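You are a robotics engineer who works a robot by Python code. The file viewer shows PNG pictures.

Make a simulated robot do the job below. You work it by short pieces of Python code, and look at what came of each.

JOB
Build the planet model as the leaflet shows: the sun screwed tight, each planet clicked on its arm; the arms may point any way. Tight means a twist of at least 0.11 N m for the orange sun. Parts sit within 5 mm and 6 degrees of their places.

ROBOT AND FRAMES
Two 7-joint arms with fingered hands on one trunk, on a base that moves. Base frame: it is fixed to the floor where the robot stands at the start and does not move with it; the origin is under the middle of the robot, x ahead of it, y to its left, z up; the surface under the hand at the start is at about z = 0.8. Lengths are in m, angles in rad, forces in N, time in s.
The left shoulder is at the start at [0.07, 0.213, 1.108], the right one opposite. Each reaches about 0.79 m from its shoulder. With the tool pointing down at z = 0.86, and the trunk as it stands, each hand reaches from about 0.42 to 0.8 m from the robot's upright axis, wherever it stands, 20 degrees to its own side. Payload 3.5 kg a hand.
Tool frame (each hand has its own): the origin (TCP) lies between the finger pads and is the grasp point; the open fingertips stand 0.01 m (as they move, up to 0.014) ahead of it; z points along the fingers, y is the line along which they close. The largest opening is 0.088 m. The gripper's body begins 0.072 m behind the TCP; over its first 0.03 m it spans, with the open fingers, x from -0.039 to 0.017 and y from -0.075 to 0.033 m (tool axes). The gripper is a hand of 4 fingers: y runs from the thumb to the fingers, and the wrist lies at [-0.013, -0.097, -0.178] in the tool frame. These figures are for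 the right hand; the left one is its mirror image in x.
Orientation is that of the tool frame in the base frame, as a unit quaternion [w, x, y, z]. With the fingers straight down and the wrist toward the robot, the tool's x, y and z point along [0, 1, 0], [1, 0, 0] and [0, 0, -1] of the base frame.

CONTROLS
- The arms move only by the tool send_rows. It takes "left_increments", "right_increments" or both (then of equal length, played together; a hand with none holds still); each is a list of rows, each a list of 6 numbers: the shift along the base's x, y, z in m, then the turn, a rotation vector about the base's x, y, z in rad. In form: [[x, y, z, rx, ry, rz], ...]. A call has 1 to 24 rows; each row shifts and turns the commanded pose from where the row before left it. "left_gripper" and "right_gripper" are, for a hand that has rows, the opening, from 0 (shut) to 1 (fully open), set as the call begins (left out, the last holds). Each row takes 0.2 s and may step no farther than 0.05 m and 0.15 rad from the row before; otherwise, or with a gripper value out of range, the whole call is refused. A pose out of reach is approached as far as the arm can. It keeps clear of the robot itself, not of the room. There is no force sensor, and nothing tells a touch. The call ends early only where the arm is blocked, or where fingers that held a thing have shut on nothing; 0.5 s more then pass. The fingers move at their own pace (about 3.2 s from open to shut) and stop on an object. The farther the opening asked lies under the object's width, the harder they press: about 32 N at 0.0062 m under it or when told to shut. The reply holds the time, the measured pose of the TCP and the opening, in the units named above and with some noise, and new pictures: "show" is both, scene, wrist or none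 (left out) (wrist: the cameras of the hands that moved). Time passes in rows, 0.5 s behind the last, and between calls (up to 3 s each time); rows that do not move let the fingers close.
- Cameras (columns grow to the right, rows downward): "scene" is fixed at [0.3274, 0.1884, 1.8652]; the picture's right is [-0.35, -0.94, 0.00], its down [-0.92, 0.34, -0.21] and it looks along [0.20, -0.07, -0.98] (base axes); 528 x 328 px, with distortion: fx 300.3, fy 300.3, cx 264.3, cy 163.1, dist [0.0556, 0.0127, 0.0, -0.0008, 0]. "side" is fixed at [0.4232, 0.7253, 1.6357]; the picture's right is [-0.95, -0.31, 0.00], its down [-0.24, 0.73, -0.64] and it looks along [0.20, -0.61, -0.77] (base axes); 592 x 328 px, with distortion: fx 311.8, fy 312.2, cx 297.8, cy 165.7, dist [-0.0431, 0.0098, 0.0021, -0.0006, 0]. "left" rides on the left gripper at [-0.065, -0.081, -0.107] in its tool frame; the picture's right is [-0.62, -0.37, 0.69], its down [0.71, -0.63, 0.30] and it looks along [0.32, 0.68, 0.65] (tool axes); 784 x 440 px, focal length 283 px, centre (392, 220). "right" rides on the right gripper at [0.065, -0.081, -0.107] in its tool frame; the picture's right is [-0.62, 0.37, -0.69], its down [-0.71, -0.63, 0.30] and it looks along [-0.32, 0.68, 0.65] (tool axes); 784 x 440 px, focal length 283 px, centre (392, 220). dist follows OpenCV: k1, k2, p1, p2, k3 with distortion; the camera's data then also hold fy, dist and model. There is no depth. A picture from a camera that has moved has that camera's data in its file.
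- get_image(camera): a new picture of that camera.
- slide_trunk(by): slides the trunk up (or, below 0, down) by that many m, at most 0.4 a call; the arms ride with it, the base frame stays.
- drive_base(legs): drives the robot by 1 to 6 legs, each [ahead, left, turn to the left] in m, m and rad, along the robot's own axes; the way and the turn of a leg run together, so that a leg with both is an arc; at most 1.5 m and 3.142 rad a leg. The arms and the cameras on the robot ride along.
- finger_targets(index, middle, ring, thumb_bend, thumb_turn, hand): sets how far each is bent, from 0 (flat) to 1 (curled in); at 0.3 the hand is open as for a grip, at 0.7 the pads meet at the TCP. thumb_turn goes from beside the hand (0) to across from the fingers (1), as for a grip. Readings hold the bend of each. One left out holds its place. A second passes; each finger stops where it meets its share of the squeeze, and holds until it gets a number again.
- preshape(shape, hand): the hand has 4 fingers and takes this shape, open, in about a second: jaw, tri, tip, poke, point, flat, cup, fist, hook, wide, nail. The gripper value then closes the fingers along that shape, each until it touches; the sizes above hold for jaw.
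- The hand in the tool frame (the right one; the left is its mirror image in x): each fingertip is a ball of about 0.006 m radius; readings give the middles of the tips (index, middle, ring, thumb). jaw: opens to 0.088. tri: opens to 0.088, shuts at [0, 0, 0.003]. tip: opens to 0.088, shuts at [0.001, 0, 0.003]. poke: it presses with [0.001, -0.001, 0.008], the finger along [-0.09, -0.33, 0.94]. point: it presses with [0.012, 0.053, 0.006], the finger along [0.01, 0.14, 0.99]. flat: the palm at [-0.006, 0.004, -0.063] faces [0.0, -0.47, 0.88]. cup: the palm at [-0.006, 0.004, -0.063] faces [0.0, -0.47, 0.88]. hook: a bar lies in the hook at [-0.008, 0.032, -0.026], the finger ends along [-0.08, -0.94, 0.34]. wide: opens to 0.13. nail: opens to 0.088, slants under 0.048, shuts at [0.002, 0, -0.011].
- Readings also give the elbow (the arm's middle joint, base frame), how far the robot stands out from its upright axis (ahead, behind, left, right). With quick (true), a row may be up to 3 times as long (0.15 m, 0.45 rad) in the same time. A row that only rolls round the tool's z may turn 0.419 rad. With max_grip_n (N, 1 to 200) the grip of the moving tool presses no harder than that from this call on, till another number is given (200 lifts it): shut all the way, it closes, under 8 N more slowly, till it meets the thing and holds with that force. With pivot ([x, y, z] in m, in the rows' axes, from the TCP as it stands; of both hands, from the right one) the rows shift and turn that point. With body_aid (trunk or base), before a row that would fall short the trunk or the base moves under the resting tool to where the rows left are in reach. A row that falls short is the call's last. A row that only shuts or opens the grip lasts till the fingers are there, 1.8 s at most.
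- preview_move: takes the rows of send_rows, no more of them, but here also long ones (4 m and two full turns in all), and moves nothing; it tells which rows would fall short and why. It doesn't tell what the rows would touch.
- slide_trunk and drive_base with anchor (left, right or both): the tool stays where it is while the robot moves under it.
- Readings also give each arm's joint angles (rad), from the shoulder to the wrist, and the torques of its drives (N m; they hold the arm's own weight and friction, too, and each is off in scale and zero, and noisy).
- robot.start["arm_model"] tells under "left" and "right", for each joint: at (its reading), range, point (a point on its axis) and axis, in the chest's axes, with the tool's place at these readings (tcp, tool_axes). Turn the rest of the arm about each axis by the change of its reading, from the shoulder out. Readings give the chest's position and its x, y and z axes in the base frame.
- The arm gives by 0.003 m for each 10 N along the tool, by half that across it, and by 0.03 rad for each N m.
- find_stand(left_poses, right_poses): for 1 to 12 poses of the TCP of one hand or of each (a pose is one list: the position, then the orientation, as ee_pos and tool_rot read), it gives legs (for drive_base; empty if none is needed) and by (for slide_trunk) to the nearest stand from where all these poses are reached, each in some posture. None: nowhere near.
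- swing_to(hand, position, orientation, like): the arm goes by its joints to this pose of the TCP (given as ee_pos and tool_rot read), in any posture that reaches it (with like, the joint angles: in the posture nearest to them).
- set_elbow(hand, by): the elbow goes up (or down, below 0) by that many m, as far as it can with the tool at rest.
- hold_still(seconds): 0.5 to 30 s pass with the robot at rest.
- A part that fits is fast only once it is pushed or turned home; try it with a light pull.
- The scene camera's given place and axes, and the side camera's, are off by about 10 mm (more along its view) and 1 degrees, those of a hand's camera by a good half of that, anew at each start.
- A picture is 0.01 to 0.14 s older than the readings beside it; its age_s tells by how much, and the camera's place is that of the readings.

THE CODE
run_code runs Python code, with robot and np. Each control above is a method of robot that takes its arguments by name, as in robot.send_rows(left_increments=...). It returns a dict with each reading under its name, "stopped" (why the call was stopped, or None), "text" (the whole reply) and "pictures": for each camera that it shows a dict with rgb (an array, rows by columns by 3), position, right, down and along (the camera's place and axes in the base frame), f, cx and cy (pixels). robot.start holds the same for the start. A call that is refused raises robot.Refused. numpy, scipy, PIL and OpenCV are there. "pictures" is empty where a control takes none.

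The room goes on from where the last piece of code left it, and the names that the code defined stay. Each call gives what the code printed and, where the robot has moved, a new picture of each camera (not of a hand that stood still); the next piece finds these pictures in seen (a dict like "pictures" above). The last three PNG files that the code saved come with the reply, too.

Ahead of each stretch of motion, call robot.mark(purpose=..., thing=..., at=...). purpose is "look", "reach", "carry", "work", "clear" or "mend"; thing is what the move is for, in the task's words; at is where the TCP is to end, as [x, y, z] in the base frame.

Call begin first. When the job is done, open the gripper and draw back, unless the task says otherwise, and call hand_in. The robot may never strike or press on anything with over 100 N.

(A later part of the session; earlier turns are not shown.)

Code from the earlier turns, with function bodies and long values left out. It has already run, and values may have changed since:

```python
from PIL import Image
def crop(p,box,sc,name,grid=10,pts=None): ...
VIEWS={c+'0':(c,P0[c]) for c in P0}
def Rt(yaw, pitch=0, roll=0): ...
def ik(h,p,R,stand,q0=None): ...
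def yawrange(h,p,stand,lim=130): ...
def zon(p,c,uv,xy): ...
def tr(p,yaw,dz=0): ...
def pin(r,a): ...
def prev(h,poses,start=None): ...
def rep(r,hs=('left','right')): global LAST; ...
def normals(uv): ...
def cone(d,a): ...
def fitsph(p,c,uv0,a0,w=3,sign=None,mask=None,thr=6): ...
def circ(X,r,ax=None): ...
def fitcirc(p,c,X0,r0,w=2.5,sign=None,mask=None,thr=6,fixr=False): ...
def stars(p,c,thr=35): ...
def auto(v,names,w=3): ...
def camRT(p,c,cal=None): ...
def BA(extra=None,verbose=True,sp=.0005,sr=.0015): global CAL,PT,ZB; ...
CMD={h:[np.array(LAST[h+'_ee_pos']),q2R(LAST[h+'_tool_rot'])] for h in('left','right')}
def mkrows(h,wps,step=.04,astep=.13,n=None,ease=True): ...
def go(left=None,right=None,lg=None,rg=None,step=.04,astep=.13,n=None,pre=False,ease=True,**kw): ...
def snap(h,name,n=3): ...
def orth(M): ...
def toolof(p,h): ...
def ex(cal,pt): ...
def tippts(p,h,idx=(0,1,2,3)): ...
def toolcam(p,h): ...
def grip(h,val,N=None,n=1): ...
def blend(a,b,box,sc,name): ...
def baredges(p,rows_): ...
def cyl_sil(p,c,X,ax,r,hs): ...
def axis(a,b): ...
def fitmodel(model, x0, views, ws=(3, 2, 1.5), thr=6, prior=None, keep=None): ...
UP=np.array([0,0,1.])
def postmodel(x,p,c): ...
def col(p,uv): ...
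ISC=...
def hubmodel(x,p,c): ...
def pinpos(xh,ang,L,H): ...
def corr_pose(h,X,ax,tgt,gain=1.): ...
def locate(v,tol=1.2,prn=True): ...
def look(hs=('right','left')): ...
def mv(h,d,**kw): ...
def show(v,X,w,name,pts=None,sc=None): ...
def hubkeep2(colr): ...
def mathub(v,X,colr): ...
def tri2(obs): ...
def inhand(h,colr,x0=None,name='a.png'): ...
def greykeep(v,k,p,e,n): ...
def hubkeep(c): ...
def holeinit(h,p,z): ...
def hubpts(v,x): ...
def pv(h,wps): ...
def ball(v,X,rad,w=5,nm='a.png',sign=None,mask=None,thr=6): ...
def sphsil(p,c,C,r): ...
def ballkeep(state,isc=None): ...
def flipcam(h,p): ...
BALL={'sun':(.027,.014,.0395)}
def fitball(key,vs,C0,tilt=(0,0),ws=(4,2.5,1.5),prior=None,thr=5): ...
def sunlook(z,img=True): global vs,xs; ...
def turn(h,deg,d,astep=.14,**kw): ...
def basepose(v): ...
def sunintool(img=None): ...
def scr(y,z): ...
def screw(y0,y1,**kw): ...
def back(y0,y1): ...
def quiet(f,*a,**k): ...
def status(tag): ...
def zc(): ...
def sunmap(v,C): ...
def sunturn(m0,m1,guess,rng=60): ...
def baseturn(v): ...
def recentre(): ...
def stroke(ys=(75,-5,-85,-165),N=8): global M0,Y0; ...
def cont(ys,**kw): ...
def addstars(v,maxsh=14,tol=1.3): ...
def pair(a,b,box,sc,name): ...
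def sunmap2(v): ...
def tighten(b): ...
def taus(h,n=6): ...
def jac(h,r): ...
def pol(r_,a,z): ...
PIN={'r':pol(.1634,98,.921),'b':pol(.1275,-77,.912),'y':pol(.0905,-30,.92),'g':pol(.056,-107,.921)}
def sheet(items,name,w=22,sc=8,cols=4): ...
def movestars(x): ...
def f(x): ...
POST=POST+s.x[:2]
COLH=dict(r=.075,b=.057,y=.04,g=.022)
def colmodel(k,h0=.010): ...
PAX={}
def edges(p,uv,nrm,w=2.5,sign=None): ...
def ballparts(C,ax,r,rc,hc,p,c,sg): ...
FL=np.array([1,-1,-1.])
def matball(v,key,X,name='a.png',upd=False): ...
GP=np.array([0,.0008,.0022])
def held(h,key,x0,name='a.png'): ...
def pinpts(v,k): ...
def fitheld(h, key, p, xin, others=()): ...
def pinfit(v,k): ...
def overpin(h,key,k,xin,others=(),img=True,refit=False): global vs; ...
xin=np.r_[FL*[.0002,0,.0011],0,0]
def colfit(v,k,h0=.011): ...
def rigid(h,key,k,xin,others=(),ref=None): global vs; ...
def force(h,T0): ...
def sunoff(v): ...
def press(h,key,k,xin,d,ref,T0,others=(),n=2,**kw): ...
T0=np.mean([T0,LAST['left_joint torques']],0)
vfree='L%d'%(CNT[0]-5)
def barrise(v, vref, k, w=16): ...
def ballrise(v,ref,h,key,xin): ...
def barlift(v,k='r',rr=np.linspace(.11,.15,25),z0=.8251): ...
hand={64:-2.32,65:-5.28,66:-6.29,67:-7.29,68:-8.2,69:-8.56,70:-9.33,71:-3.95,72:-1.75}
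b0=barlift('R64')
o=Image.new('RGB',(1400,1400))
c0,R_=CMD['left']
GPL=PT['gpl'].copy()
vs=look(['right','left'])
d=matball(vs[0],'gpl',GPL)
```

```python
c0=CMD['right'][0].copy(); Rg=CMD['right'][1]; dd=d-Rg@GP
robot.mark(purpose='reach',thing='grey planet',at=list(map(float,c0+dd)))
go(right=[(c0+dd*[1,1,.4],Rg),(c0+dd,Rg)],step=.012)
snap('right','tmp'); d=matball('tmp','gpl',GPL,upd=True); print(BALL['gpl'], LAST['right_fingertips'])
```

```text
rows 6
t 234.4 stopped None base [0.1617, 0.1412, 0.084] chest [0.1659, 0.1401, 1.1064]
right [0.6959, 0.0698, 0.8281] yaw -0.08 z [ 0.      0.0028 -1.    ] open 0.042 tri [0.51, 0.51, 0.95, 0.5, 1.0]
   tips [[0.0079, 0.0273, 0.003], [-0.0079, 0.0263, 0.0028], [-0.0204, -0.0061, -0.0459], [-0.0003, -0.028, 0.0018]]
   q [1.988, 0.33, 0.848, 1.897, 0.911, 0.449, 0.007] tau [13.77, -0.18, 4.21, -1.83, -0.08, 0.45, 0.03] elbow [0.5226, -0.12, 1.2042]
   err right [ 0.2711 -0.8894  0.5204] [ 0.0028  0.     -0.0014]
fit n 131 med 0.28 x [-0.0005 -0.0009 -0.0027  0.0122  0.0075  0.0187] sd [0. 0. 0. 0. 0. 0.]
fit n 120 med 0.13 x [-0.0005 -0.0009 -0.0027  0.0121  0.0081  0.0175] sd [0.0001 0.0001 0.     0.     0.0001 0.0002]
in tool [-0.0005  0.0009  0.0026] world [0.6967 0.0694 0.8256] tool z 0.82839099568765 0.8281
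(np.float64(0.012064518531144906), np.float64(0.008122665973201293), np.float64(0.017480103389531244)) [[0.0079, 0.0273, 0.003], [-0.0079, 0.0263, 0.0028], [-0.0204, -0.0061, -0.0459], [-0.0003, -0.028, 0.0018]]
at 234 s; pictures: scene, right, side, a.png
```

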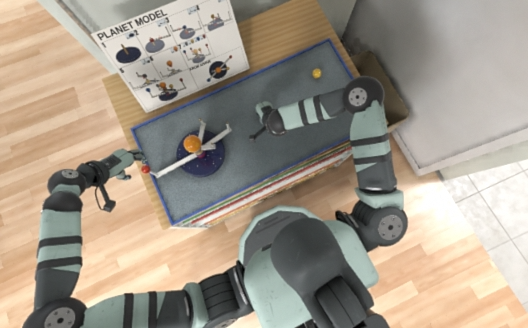

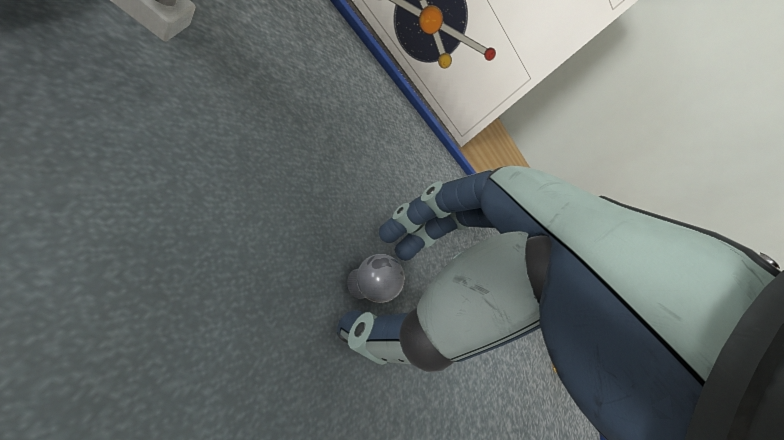

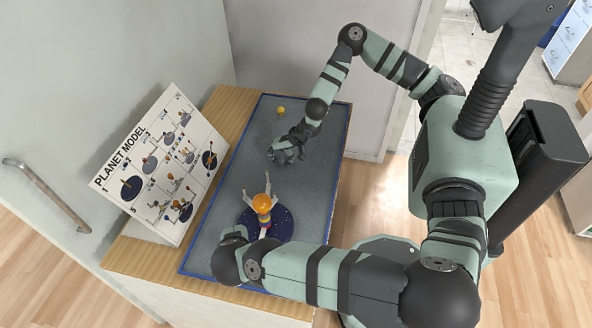

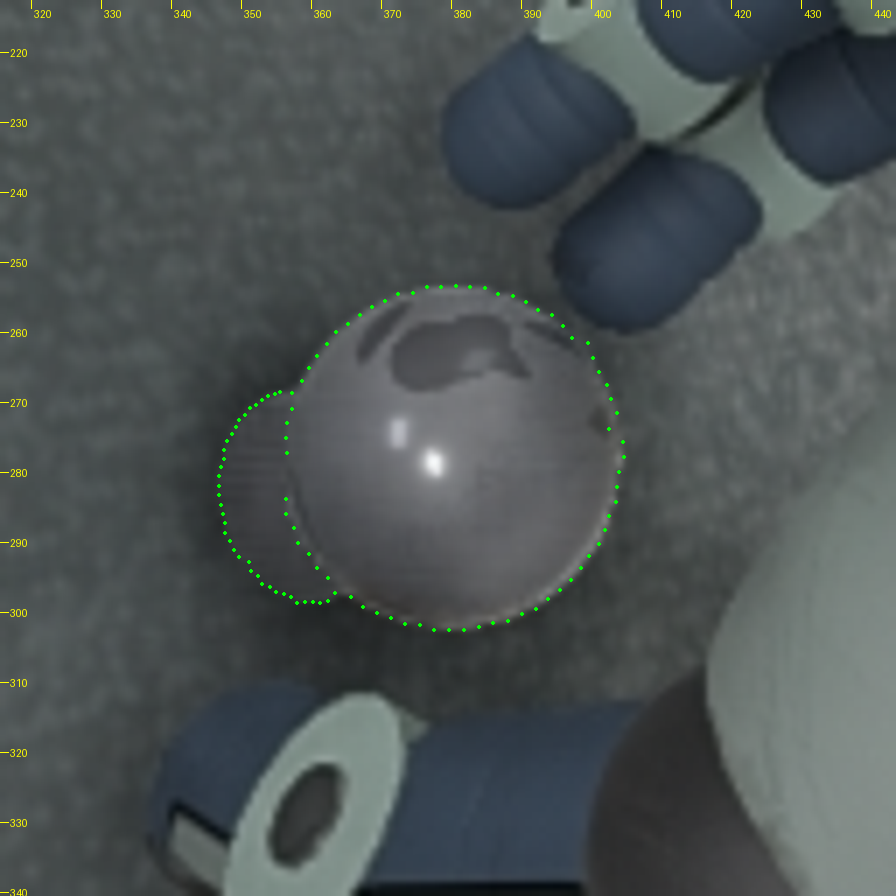

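```python
BALL['gpl']=(.01206,.0081,.0179)
grip('right',0,7); xg=held('right','gpl',FL*np.array([-.0005,.0009,.0026])); VIEWS['gripG']=VIEWS['tmp']
```

```text
t 236.3 stopped None base [0.1617, 0.1412, 0.084] chest [0.1659, 0.1401, 1.1064]
right [0.6944, 0.071, 0.8275] yaw -0.08 z [ 0.0014  0.0014 -1.    ] open 0.017 tri [0.64, 0.64, 0.97, 0.6, 1.0]
   tips [[0.007, 0.0132, 0.0024], [-0.0077, 0.0137, 0.003], [-0.0213, -0.0066, -0.0505], [-0.0003, -0.0166, 0.0017]]
   q [1.988, 0.33, 0.848, 1.897, 0.911, 0.449, 0.009] tau [13.96, 0.04, 4.37, -2.14, 0.01, 0.38, 0.03] elbow [0.5259, -0.1175, 1.206]
fit n 89 med 0.12 x [-0.0009  0.0001 -0.002   0.0099  0.0325] sd [0.0002 0.0002 0.0003 0.0064 0.0092]
  bottom [-0.0011 -0.0004 -0.0199]
held in tool [-0.001  -0.0001  0.002 ] tilt [ 0.0099 -0.0325]
at 236 s; pictures: scene, right, side, a.png
```

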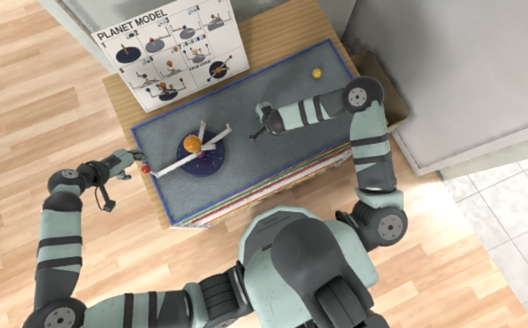

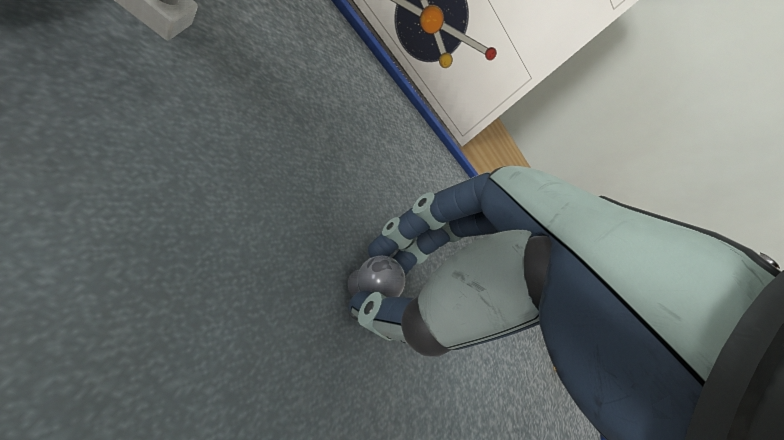

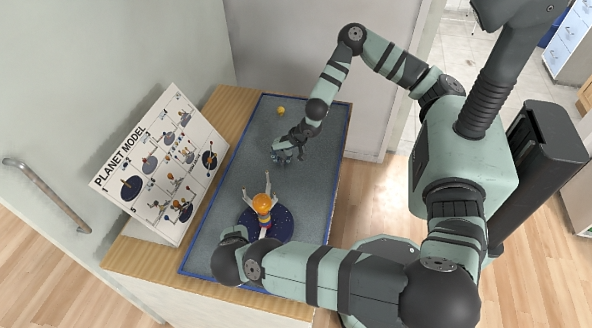

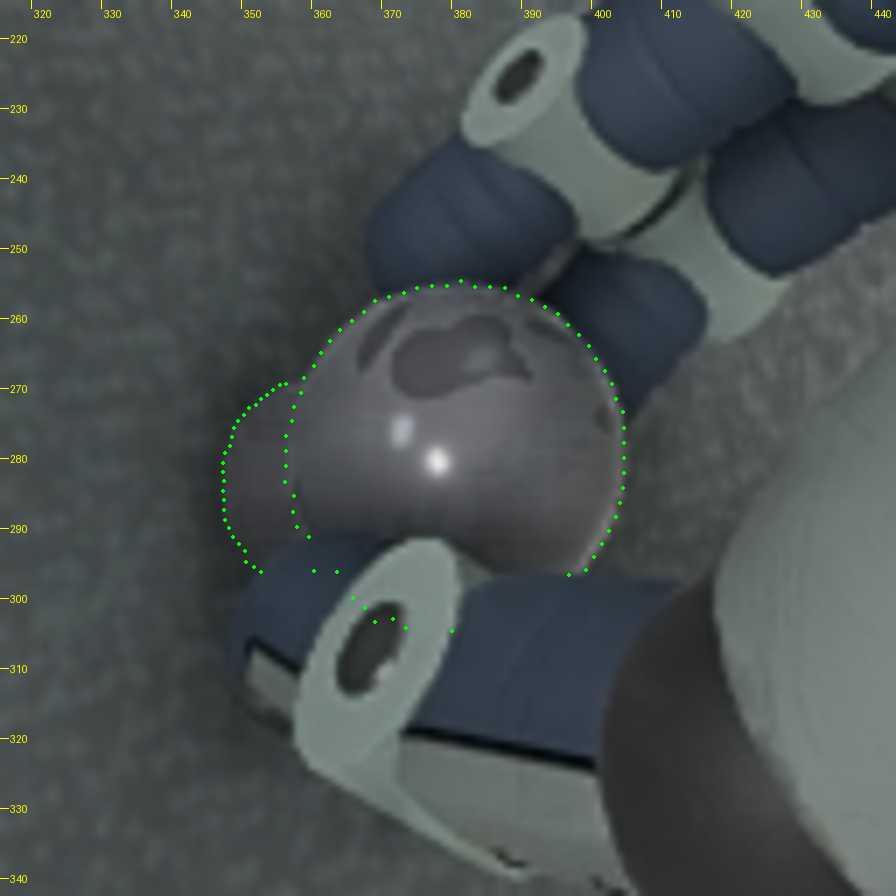

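```python
xin=np.r_[FL*np.array([-.0011,.0001,.0023]),0,0]
c0=CMD['right'][0].copy(); tgt=PIN['g']+[0,.0005,.0355]
robot.mark(purpose='carry',thing='grey planet',at=list(map(float,PIN['g']+[0,0,.022])))
go(right=[(c0+[0,0,.02],Rg),(np.array([.688,.09,.92]),Rg),(np.array([.667,.15,.972]),Rg),(np.array([.648,.245,.975]),Rg),(tgt+[0,-.002,.008],Rg),(tgt,Rg)],step=.025)
x,Bm,ax=overpin('right','gpl','g',xin,['left'],refit=False)
print(PIN['g']); print(pinfit(vs[0],'g')[0], pinfit(vs[1],'g')[0])
```

```text
rows 15
t 240.1 stopped None base [0.1617, 0.1412, 0.084] chest [0.1656, 0.1418, 1.1082]
right [0.6441, 0.2676, 0.9554] yaw -0.08 z [ 0.0014  0.0014 -1.    ] open 0.0167 tri [0.64, 0.64, 1.0, 0.61, 1.0]
   tips [[0.0063, 0.0115, 0.0032], [-0.0077, 0.0137, 0.003], [-0.0213, -0.0052, -0.0525], [-0.0003, -0.0174, 0.0033]]
   q [2.224, -0.225, 1.155, 1.548, 1.204, -0.023, 0.274] tau [12.35, 5.2, 3.12, -3.68, 0.18, 0.45, 0.02] elbow [0.4751, 0.0465, 1.2692]
   err right [-0.9141 -0.4131  0.5266] [ 0.0014 -0.0014 -0.0014]
stars [33, 32] [-0.0004 -0.0014  0.0009  0.0009 -0.0003 -0.0005]
fit n 206 med 0.26 x [ 0.6467  0.2683  0.9518 -0.0292  0.0067  0.0003 -0.0002] sd [0.0001 0.0001 0.0001 0.0091 0.0069 0.     0.0001]
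in tool [-1.8073  0.7188  3.6098] tilt [ 0.0065 -0.0275]
>>> bottom - pin top (mm) [ 2.2067  0.6681 14.5076] tilt [-0.0592  0.0178] tau [12.35, 5.2, 3.12, -3.68, 0.18, 0.45, 0.02]
[0.645  0.2675 0.9194]
fit n 54 med 0.13 x [0.6462 0.2678] sd [0.0001 0.0001]
pin shift [1.2346 0.2663]
fit n 59 med 0.26 x [0.6465 0.2677] sd [0.0002 0.0003]
pin shift [1.4593 0.1596]
[0.6462 0.2678 0.9194] [0.6465 0.2677 0.9194]
at 240 s; pictures: scene, right, side, a.png, b.png
```

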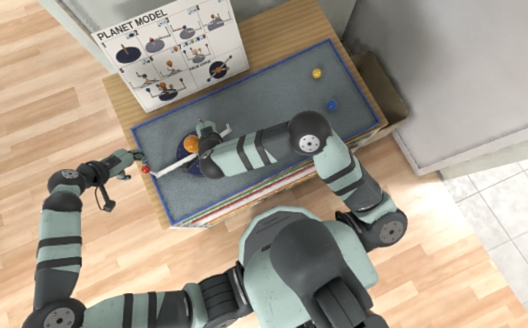

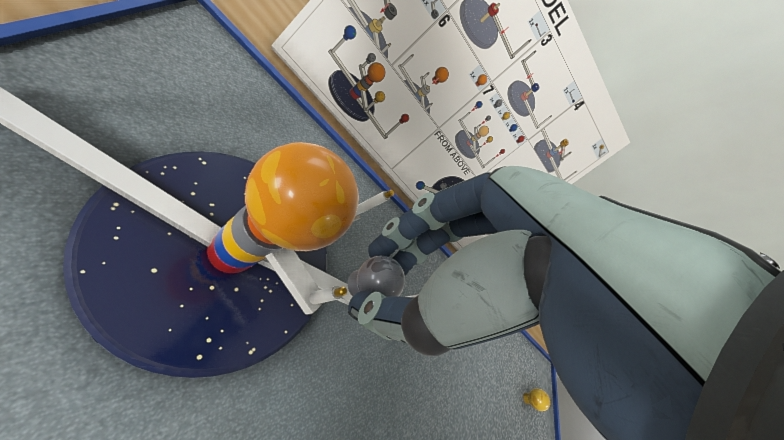

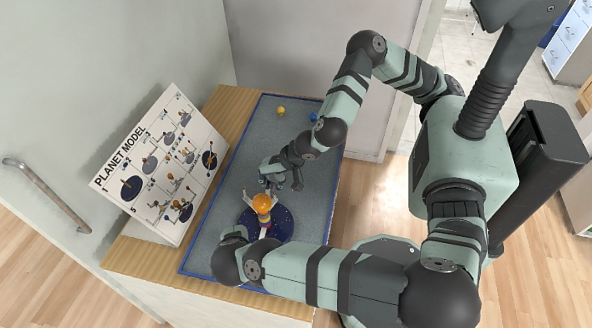

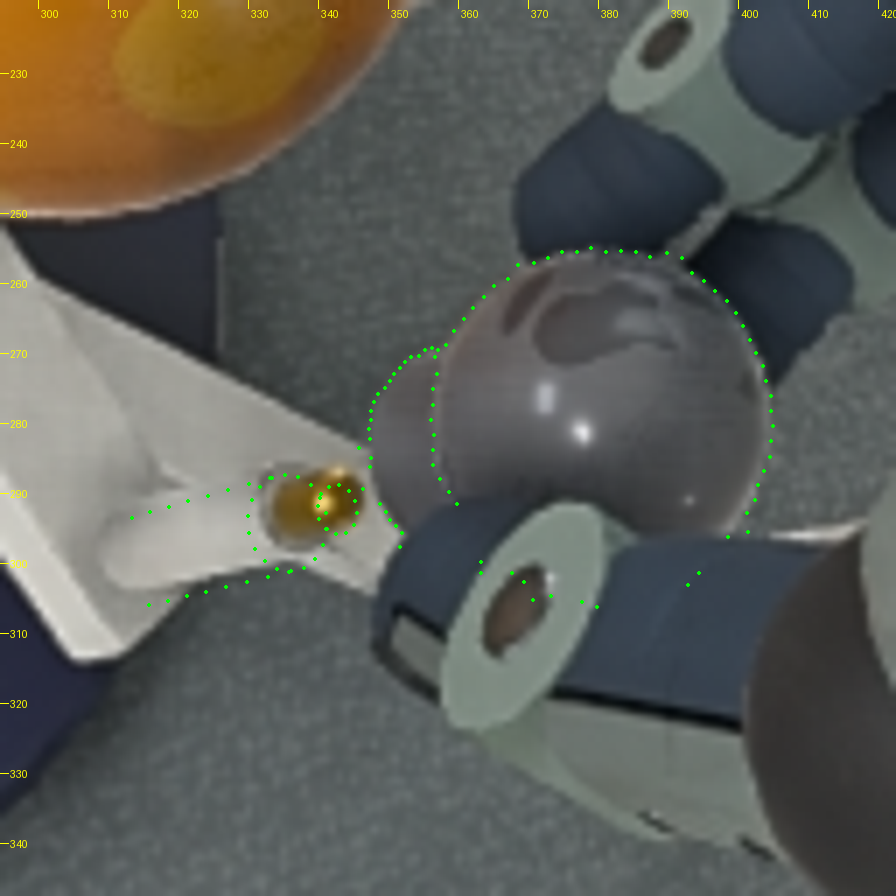

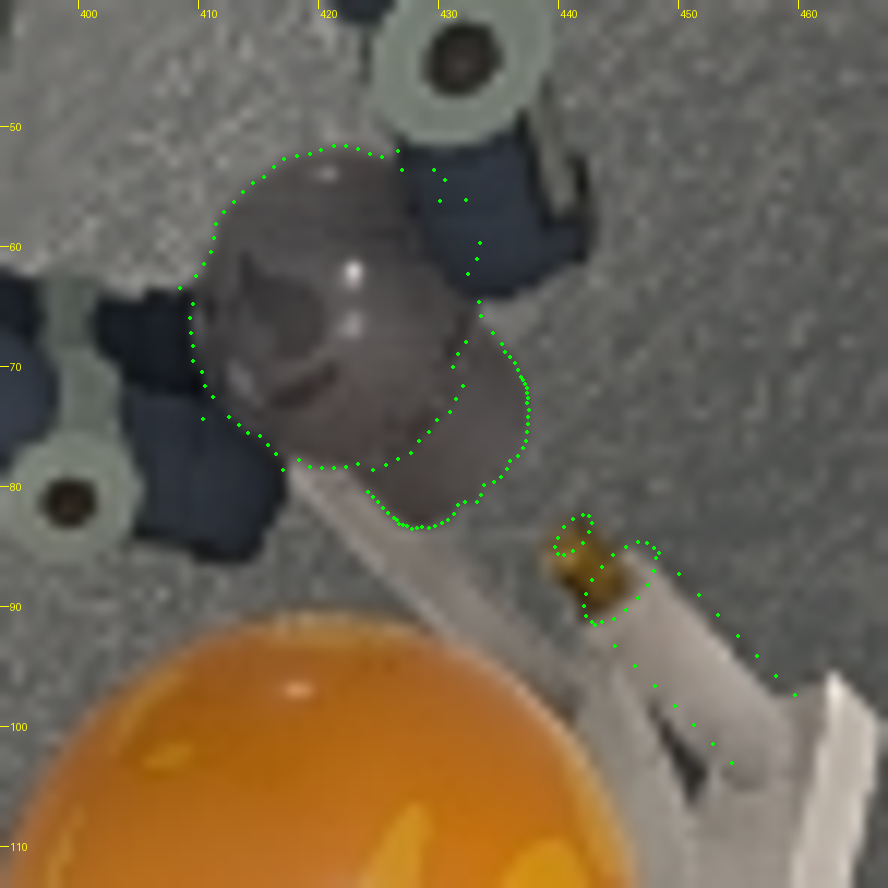

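```python
def pinfit3(vs,k):
    def m(x,p,c):
        X=x[:3]; ax=axis(x[3],x[4]); hs=-np.linspace(.010,.007+min(COLH[k]*.8,.04),16); t=camRT(p,c)[1]
        cc=circ(X-.0003*ax,.0023,ax); i=int(np.argmax(np.linalg.norm(cc-t,axis=1))); cc=np.roll(cc,14-i,0)[:29]
        return [(s,None,X+np.outer(hs,ax)) for s in cyl_sil(p,c,X,ax,.004,hs)]+[(cc,None,X-.002*ax)]
    x,E=fitmodel(m,np.r_[PIN[k],PAX[k][:2]],vs,ws=(3,2,1.5),thr=4,prior=lambda x:np.r_[(x[2]-PIN[k][2])/.001,(x[3:]-PAX[k][:2])/.03]); print('pin shift',(x[:3]-PIN[k])*1000,'tilt',x[3:]); return x,E
xp,E=pinfit3(vs,'g')
old=PIN['g'].copy(),PAX['g'].copy()
PIN['g']=xp[:3]; PAX['g']=axis(*xp[3:])
print((Bm-PIN['g'])*1000)
show(vs[0],PIN['g'],40,'a.png',list(E[vs[0]])+pinpts(vs[0],'g')); show(vs[1],PIN['g'],25,'b.png',list(E[vs[1]])+pinpts(vs[1],'g'))
```

```text
fit n 115 med 0.26 x [ 0.6459  0.2677  0.9196  0.0015 -0.0144] sd [0.0002 0.0002 0.0003 0.0123 0.0105]
pin shift [0.8854 0.1605 0.1963] tilt [ 0.0015 -0.0145]
[ 1.3213  0.5076 14.3113]
at 240 s; pictures: a.png, b.png
```

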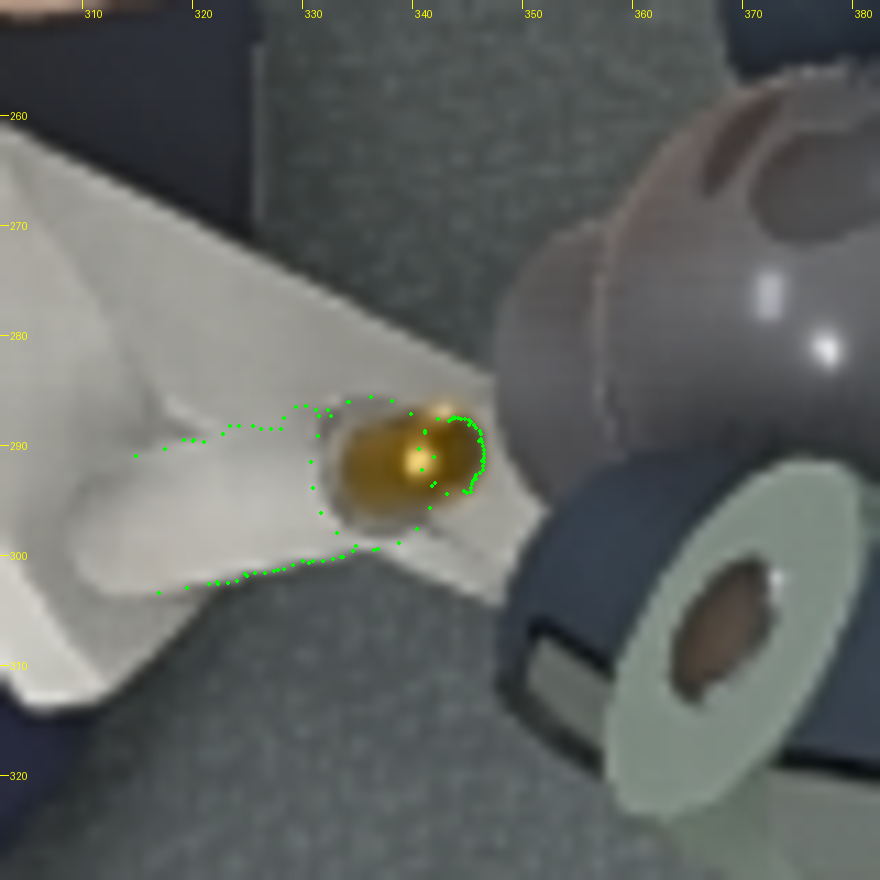

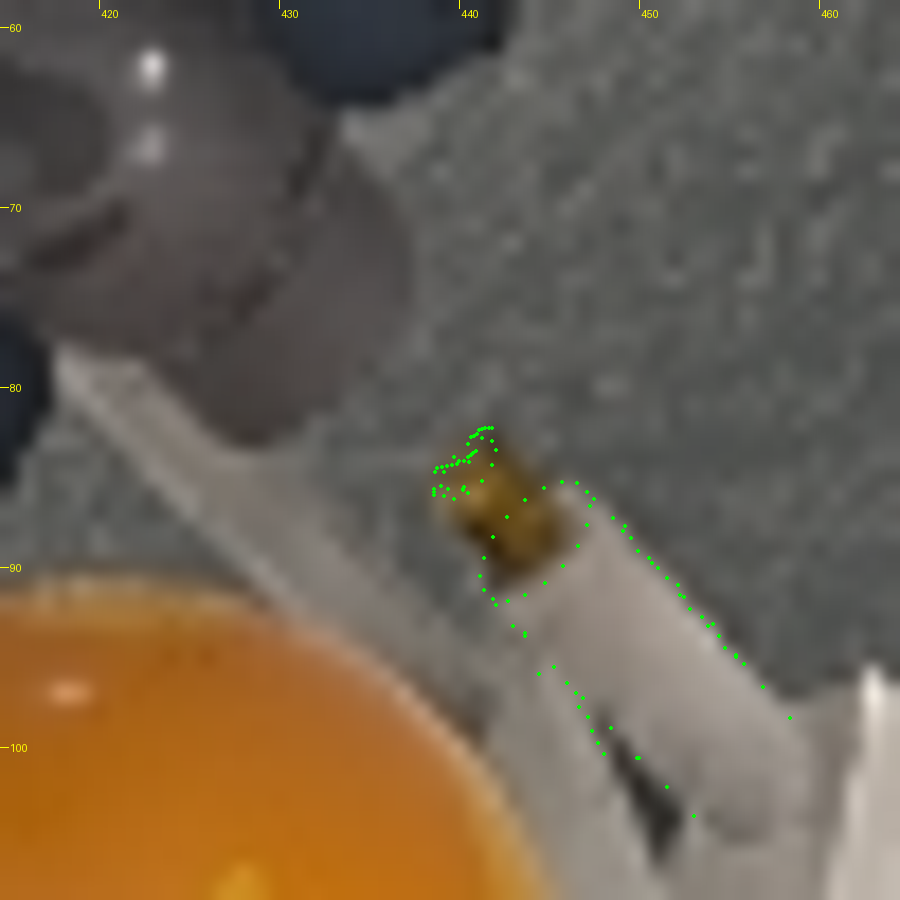

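```python
PIN['g']=np.array([.6460,.2677,.9196]); PAX['g']=axis(.005,-.012)
xin=np.r_[FL*np.array([-.0014,.0004,.003]),0,0.01]
mv('right',[-.001,-.0004,-.0122],n=3)
x,Bm,ax=overpin('right','gpl','g',xin,['left'])
print([colfit(v,'g',.015)*1000 for v in vs])
```

```text
rows 3
t 241.0 stopped None base [0.1617, 0.1412, 0.084] chest [0.1657, 0.1417, 1.1082]
right [0.6435, 0.2663, 0.9435] yaw -0.08 z [ 0.0014  0.0014 -1.    ] open 0.0167 tri [0.64, 0.64, 1.0, 0.61, 1.0]
   tips [[0.0063, 0.0115, 0.0032], [-0.0077, 0.0137, 0.003], [-0.0213, -0.0052, -0.0525], [-0.0003, -0.0174, 0.0033]]
   q [2.204, -0.229, 1.141, 1.566, 1.196, 0.002, 0.295] tau [11.82, 4.3, 3.29, -3.41, 0.2, 0.48, 0.08] elbow [0.4767, 0.0412, 1.264]
   err right [-0.5141 -1.3131  0.8266] [ 0.0014 -0.0014 -0.0014]
stars [34, 33] [-0.0016 -0.0016 -0.0001  0.0007 -0.0005 -0.0004]
fit n 191 med 0.45 x [ 0.6452  0.2666  0.9394  0.0124 -0.013   0.0006 -0.    ] sd [0.0002 0.0002 0.0002 0.0151 0.0108 0.0001 0.0001]
in tool [-2.2841  0.8166  4.1795] tilt [-0.0133  0.0142]
>>> bottom - pin top (mm) [-0.9788 -0.8175  1.852 ] tilt [ 0.0074 -0.001 ] tau [11.82, 4.3, 3.29, -3.41, 0.2, 0.48, 0.08]
[array([-0.0418,  0.2409]), array([-0.0918, -0.0158])]
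at 241 s; pictures: scene, right, side, a.png, b.png
```

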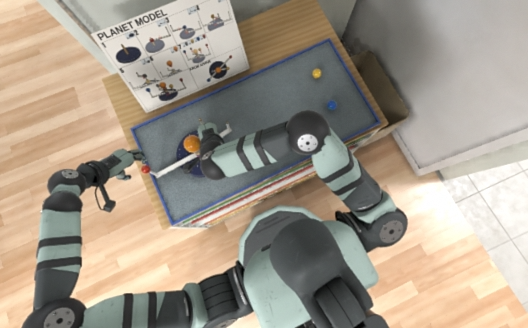

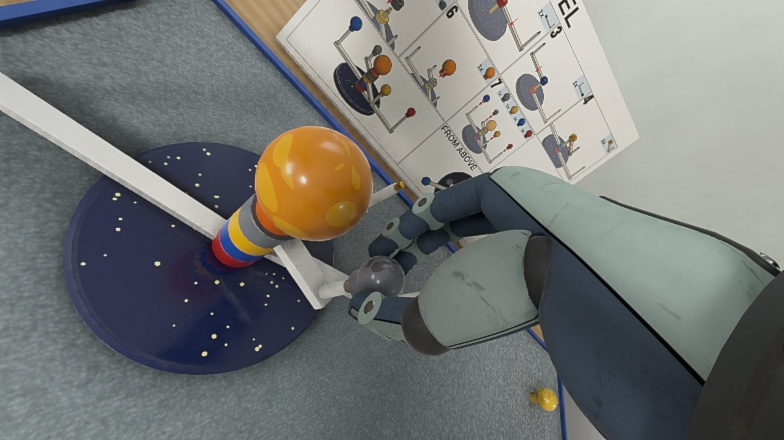

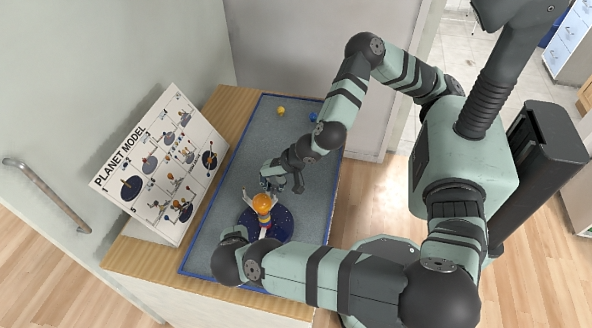

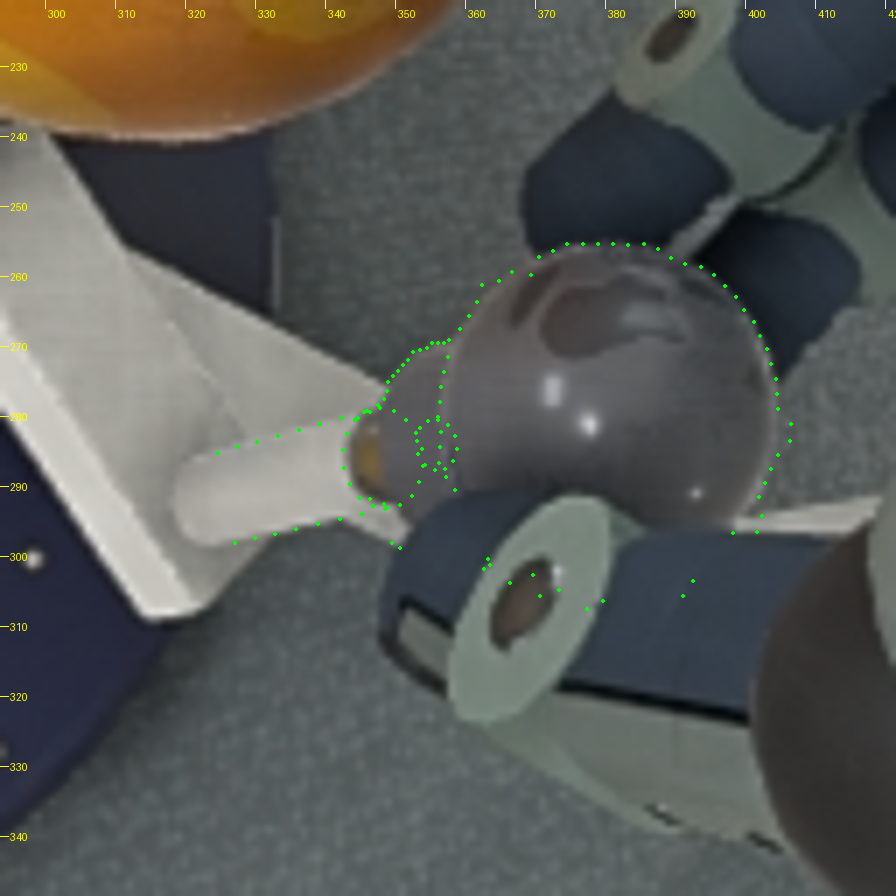

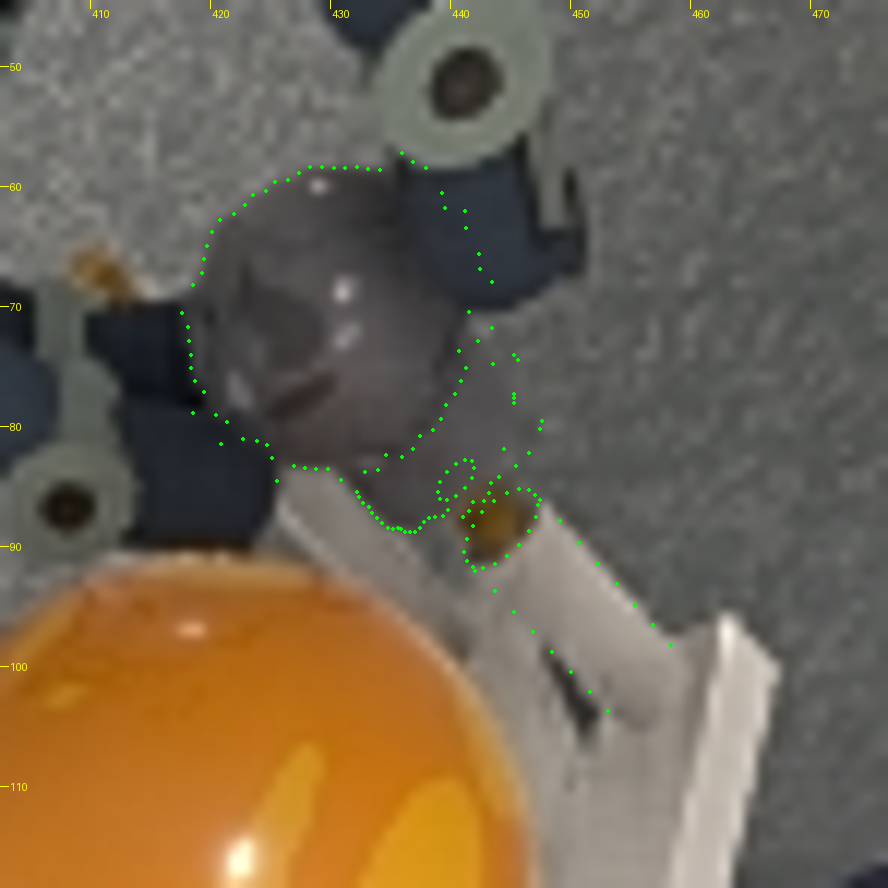

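```python
xin=np.r_[FL*np.array([-.0017,.0006,.0034]),0,0.012]
T0=np.array(LAST['right_joint torques']); refG=vs[0]
robot.mark(purpose='work',thing='grey planet',at=list(map(float,PIN['g']+[0,0,.013])))
Bm=press('right','gpl','g',xin,[.0008,.0006,-.003],refG,T0,['left'],2)
```

```text
>>> stars [35, 33] bottom - pin top (mm) [ 0.62  0.08 -1.24] tilt [-0.0171  0.0122] column shift [-0.08  0.32] tau [11.71, 4.11, 3.29, -3.59, 0.19, 0.44, 0.09]
     F [-0.   0.1 -0.1] err [ 1.  -1.3 -0.7] sun [array([0.4, 0.2, 0.3]), array([0.3, 0.2, 0.1])] open 0.0167
at 242 s; pictures: scene, right, side, a.png, b.png, c.png
```

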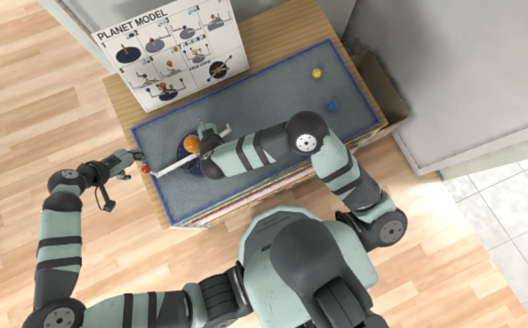

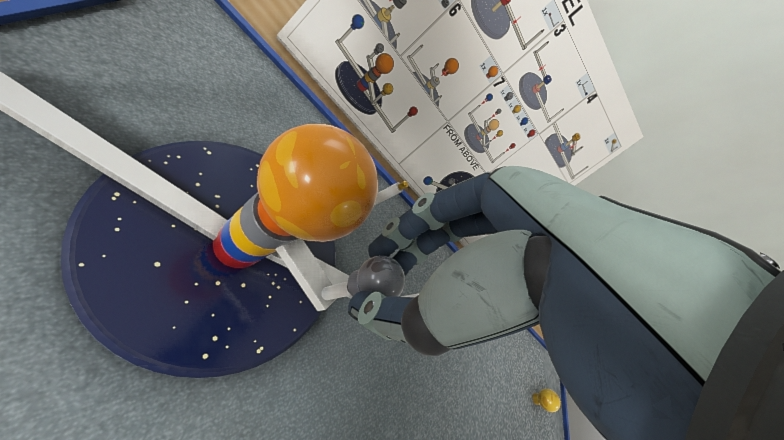

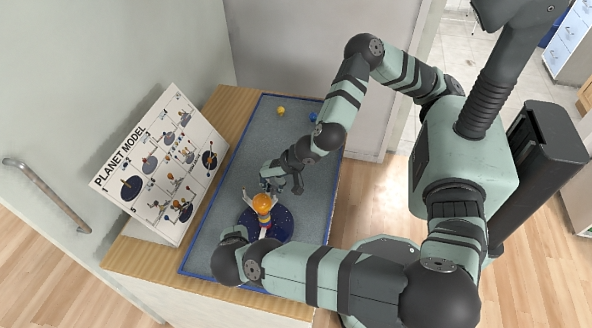

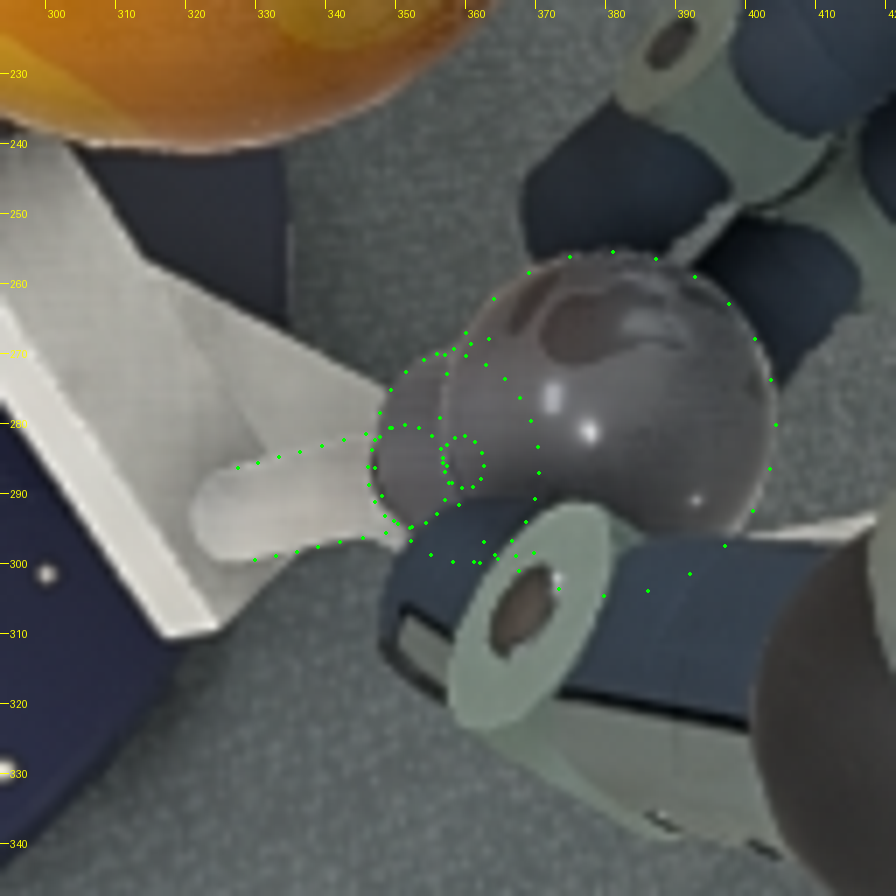

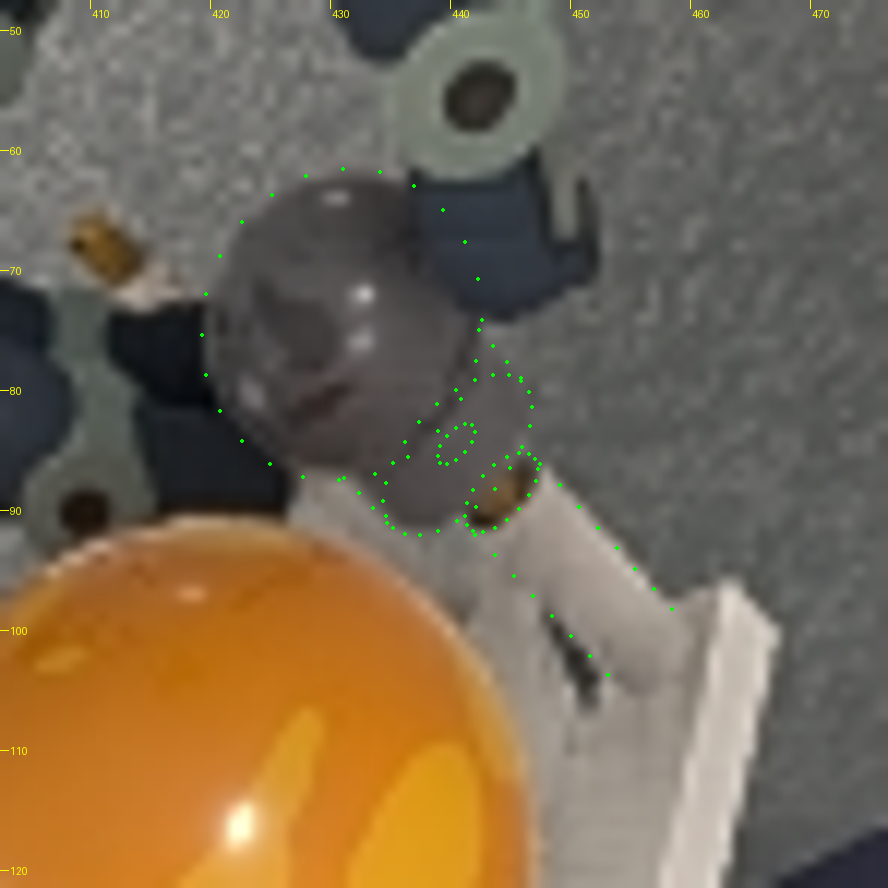

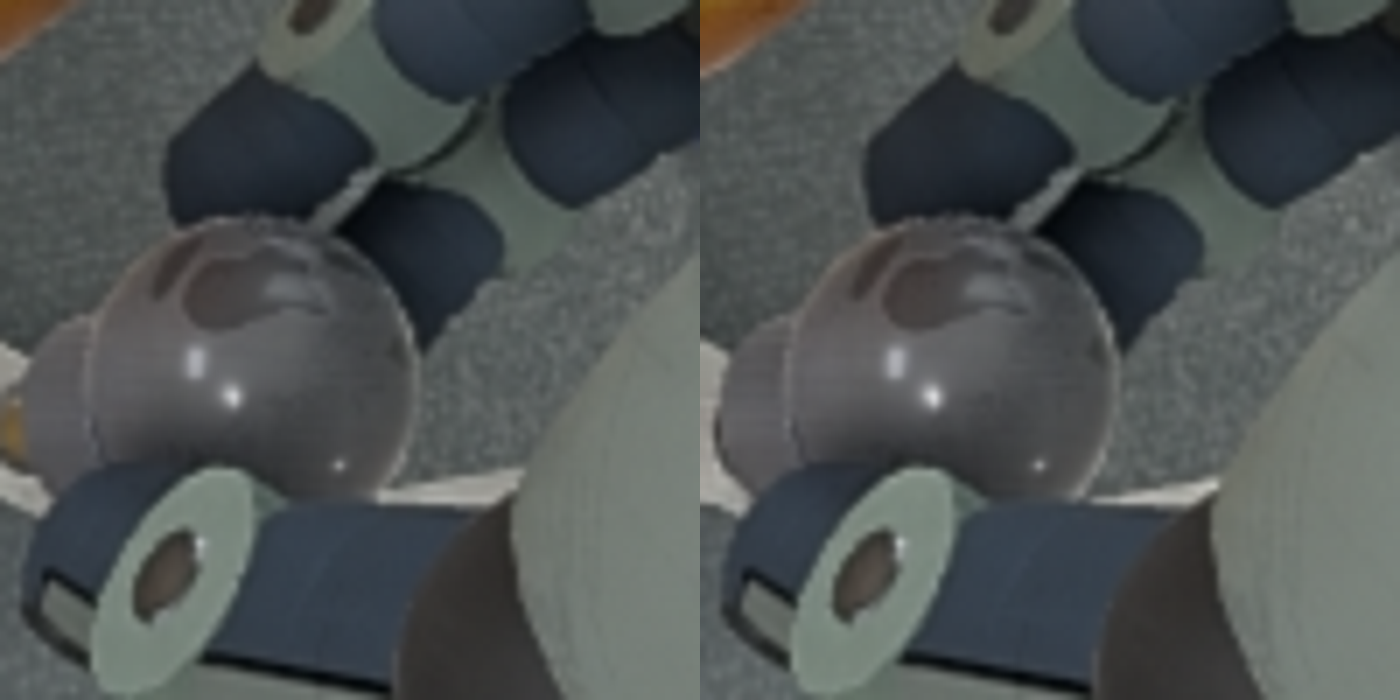

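```python
Bm=press('right','gpl','g',xin,[-.0003,0,-.005],refG,T0,['left'],3,max_grip_n=11); print(ballrise(vs[0],refG,'right','gpl',xin))
```

```text
>>> stars [36, 31] bottom - pin top (mm) [-0.    0.19 -6.19] tilt [-0.0185  0.01  ] column shift [-0.6   0.05] tau [11.37, 4.03, 3.43, -3.72, 0.17, 0.4, 0.11]
     F [-0.2  0.2 -0.1] err [-0.8 -1.4 -0.1] sun [array([0.2, 0. , 0.2]), array([0.3, 0.2, 0. ])] open 0.0147
(np.float64(0.19), array([ 0.2, -0.2]))
at 243 s; pictures: scene, right, side, a.png, b.png, c.png
```

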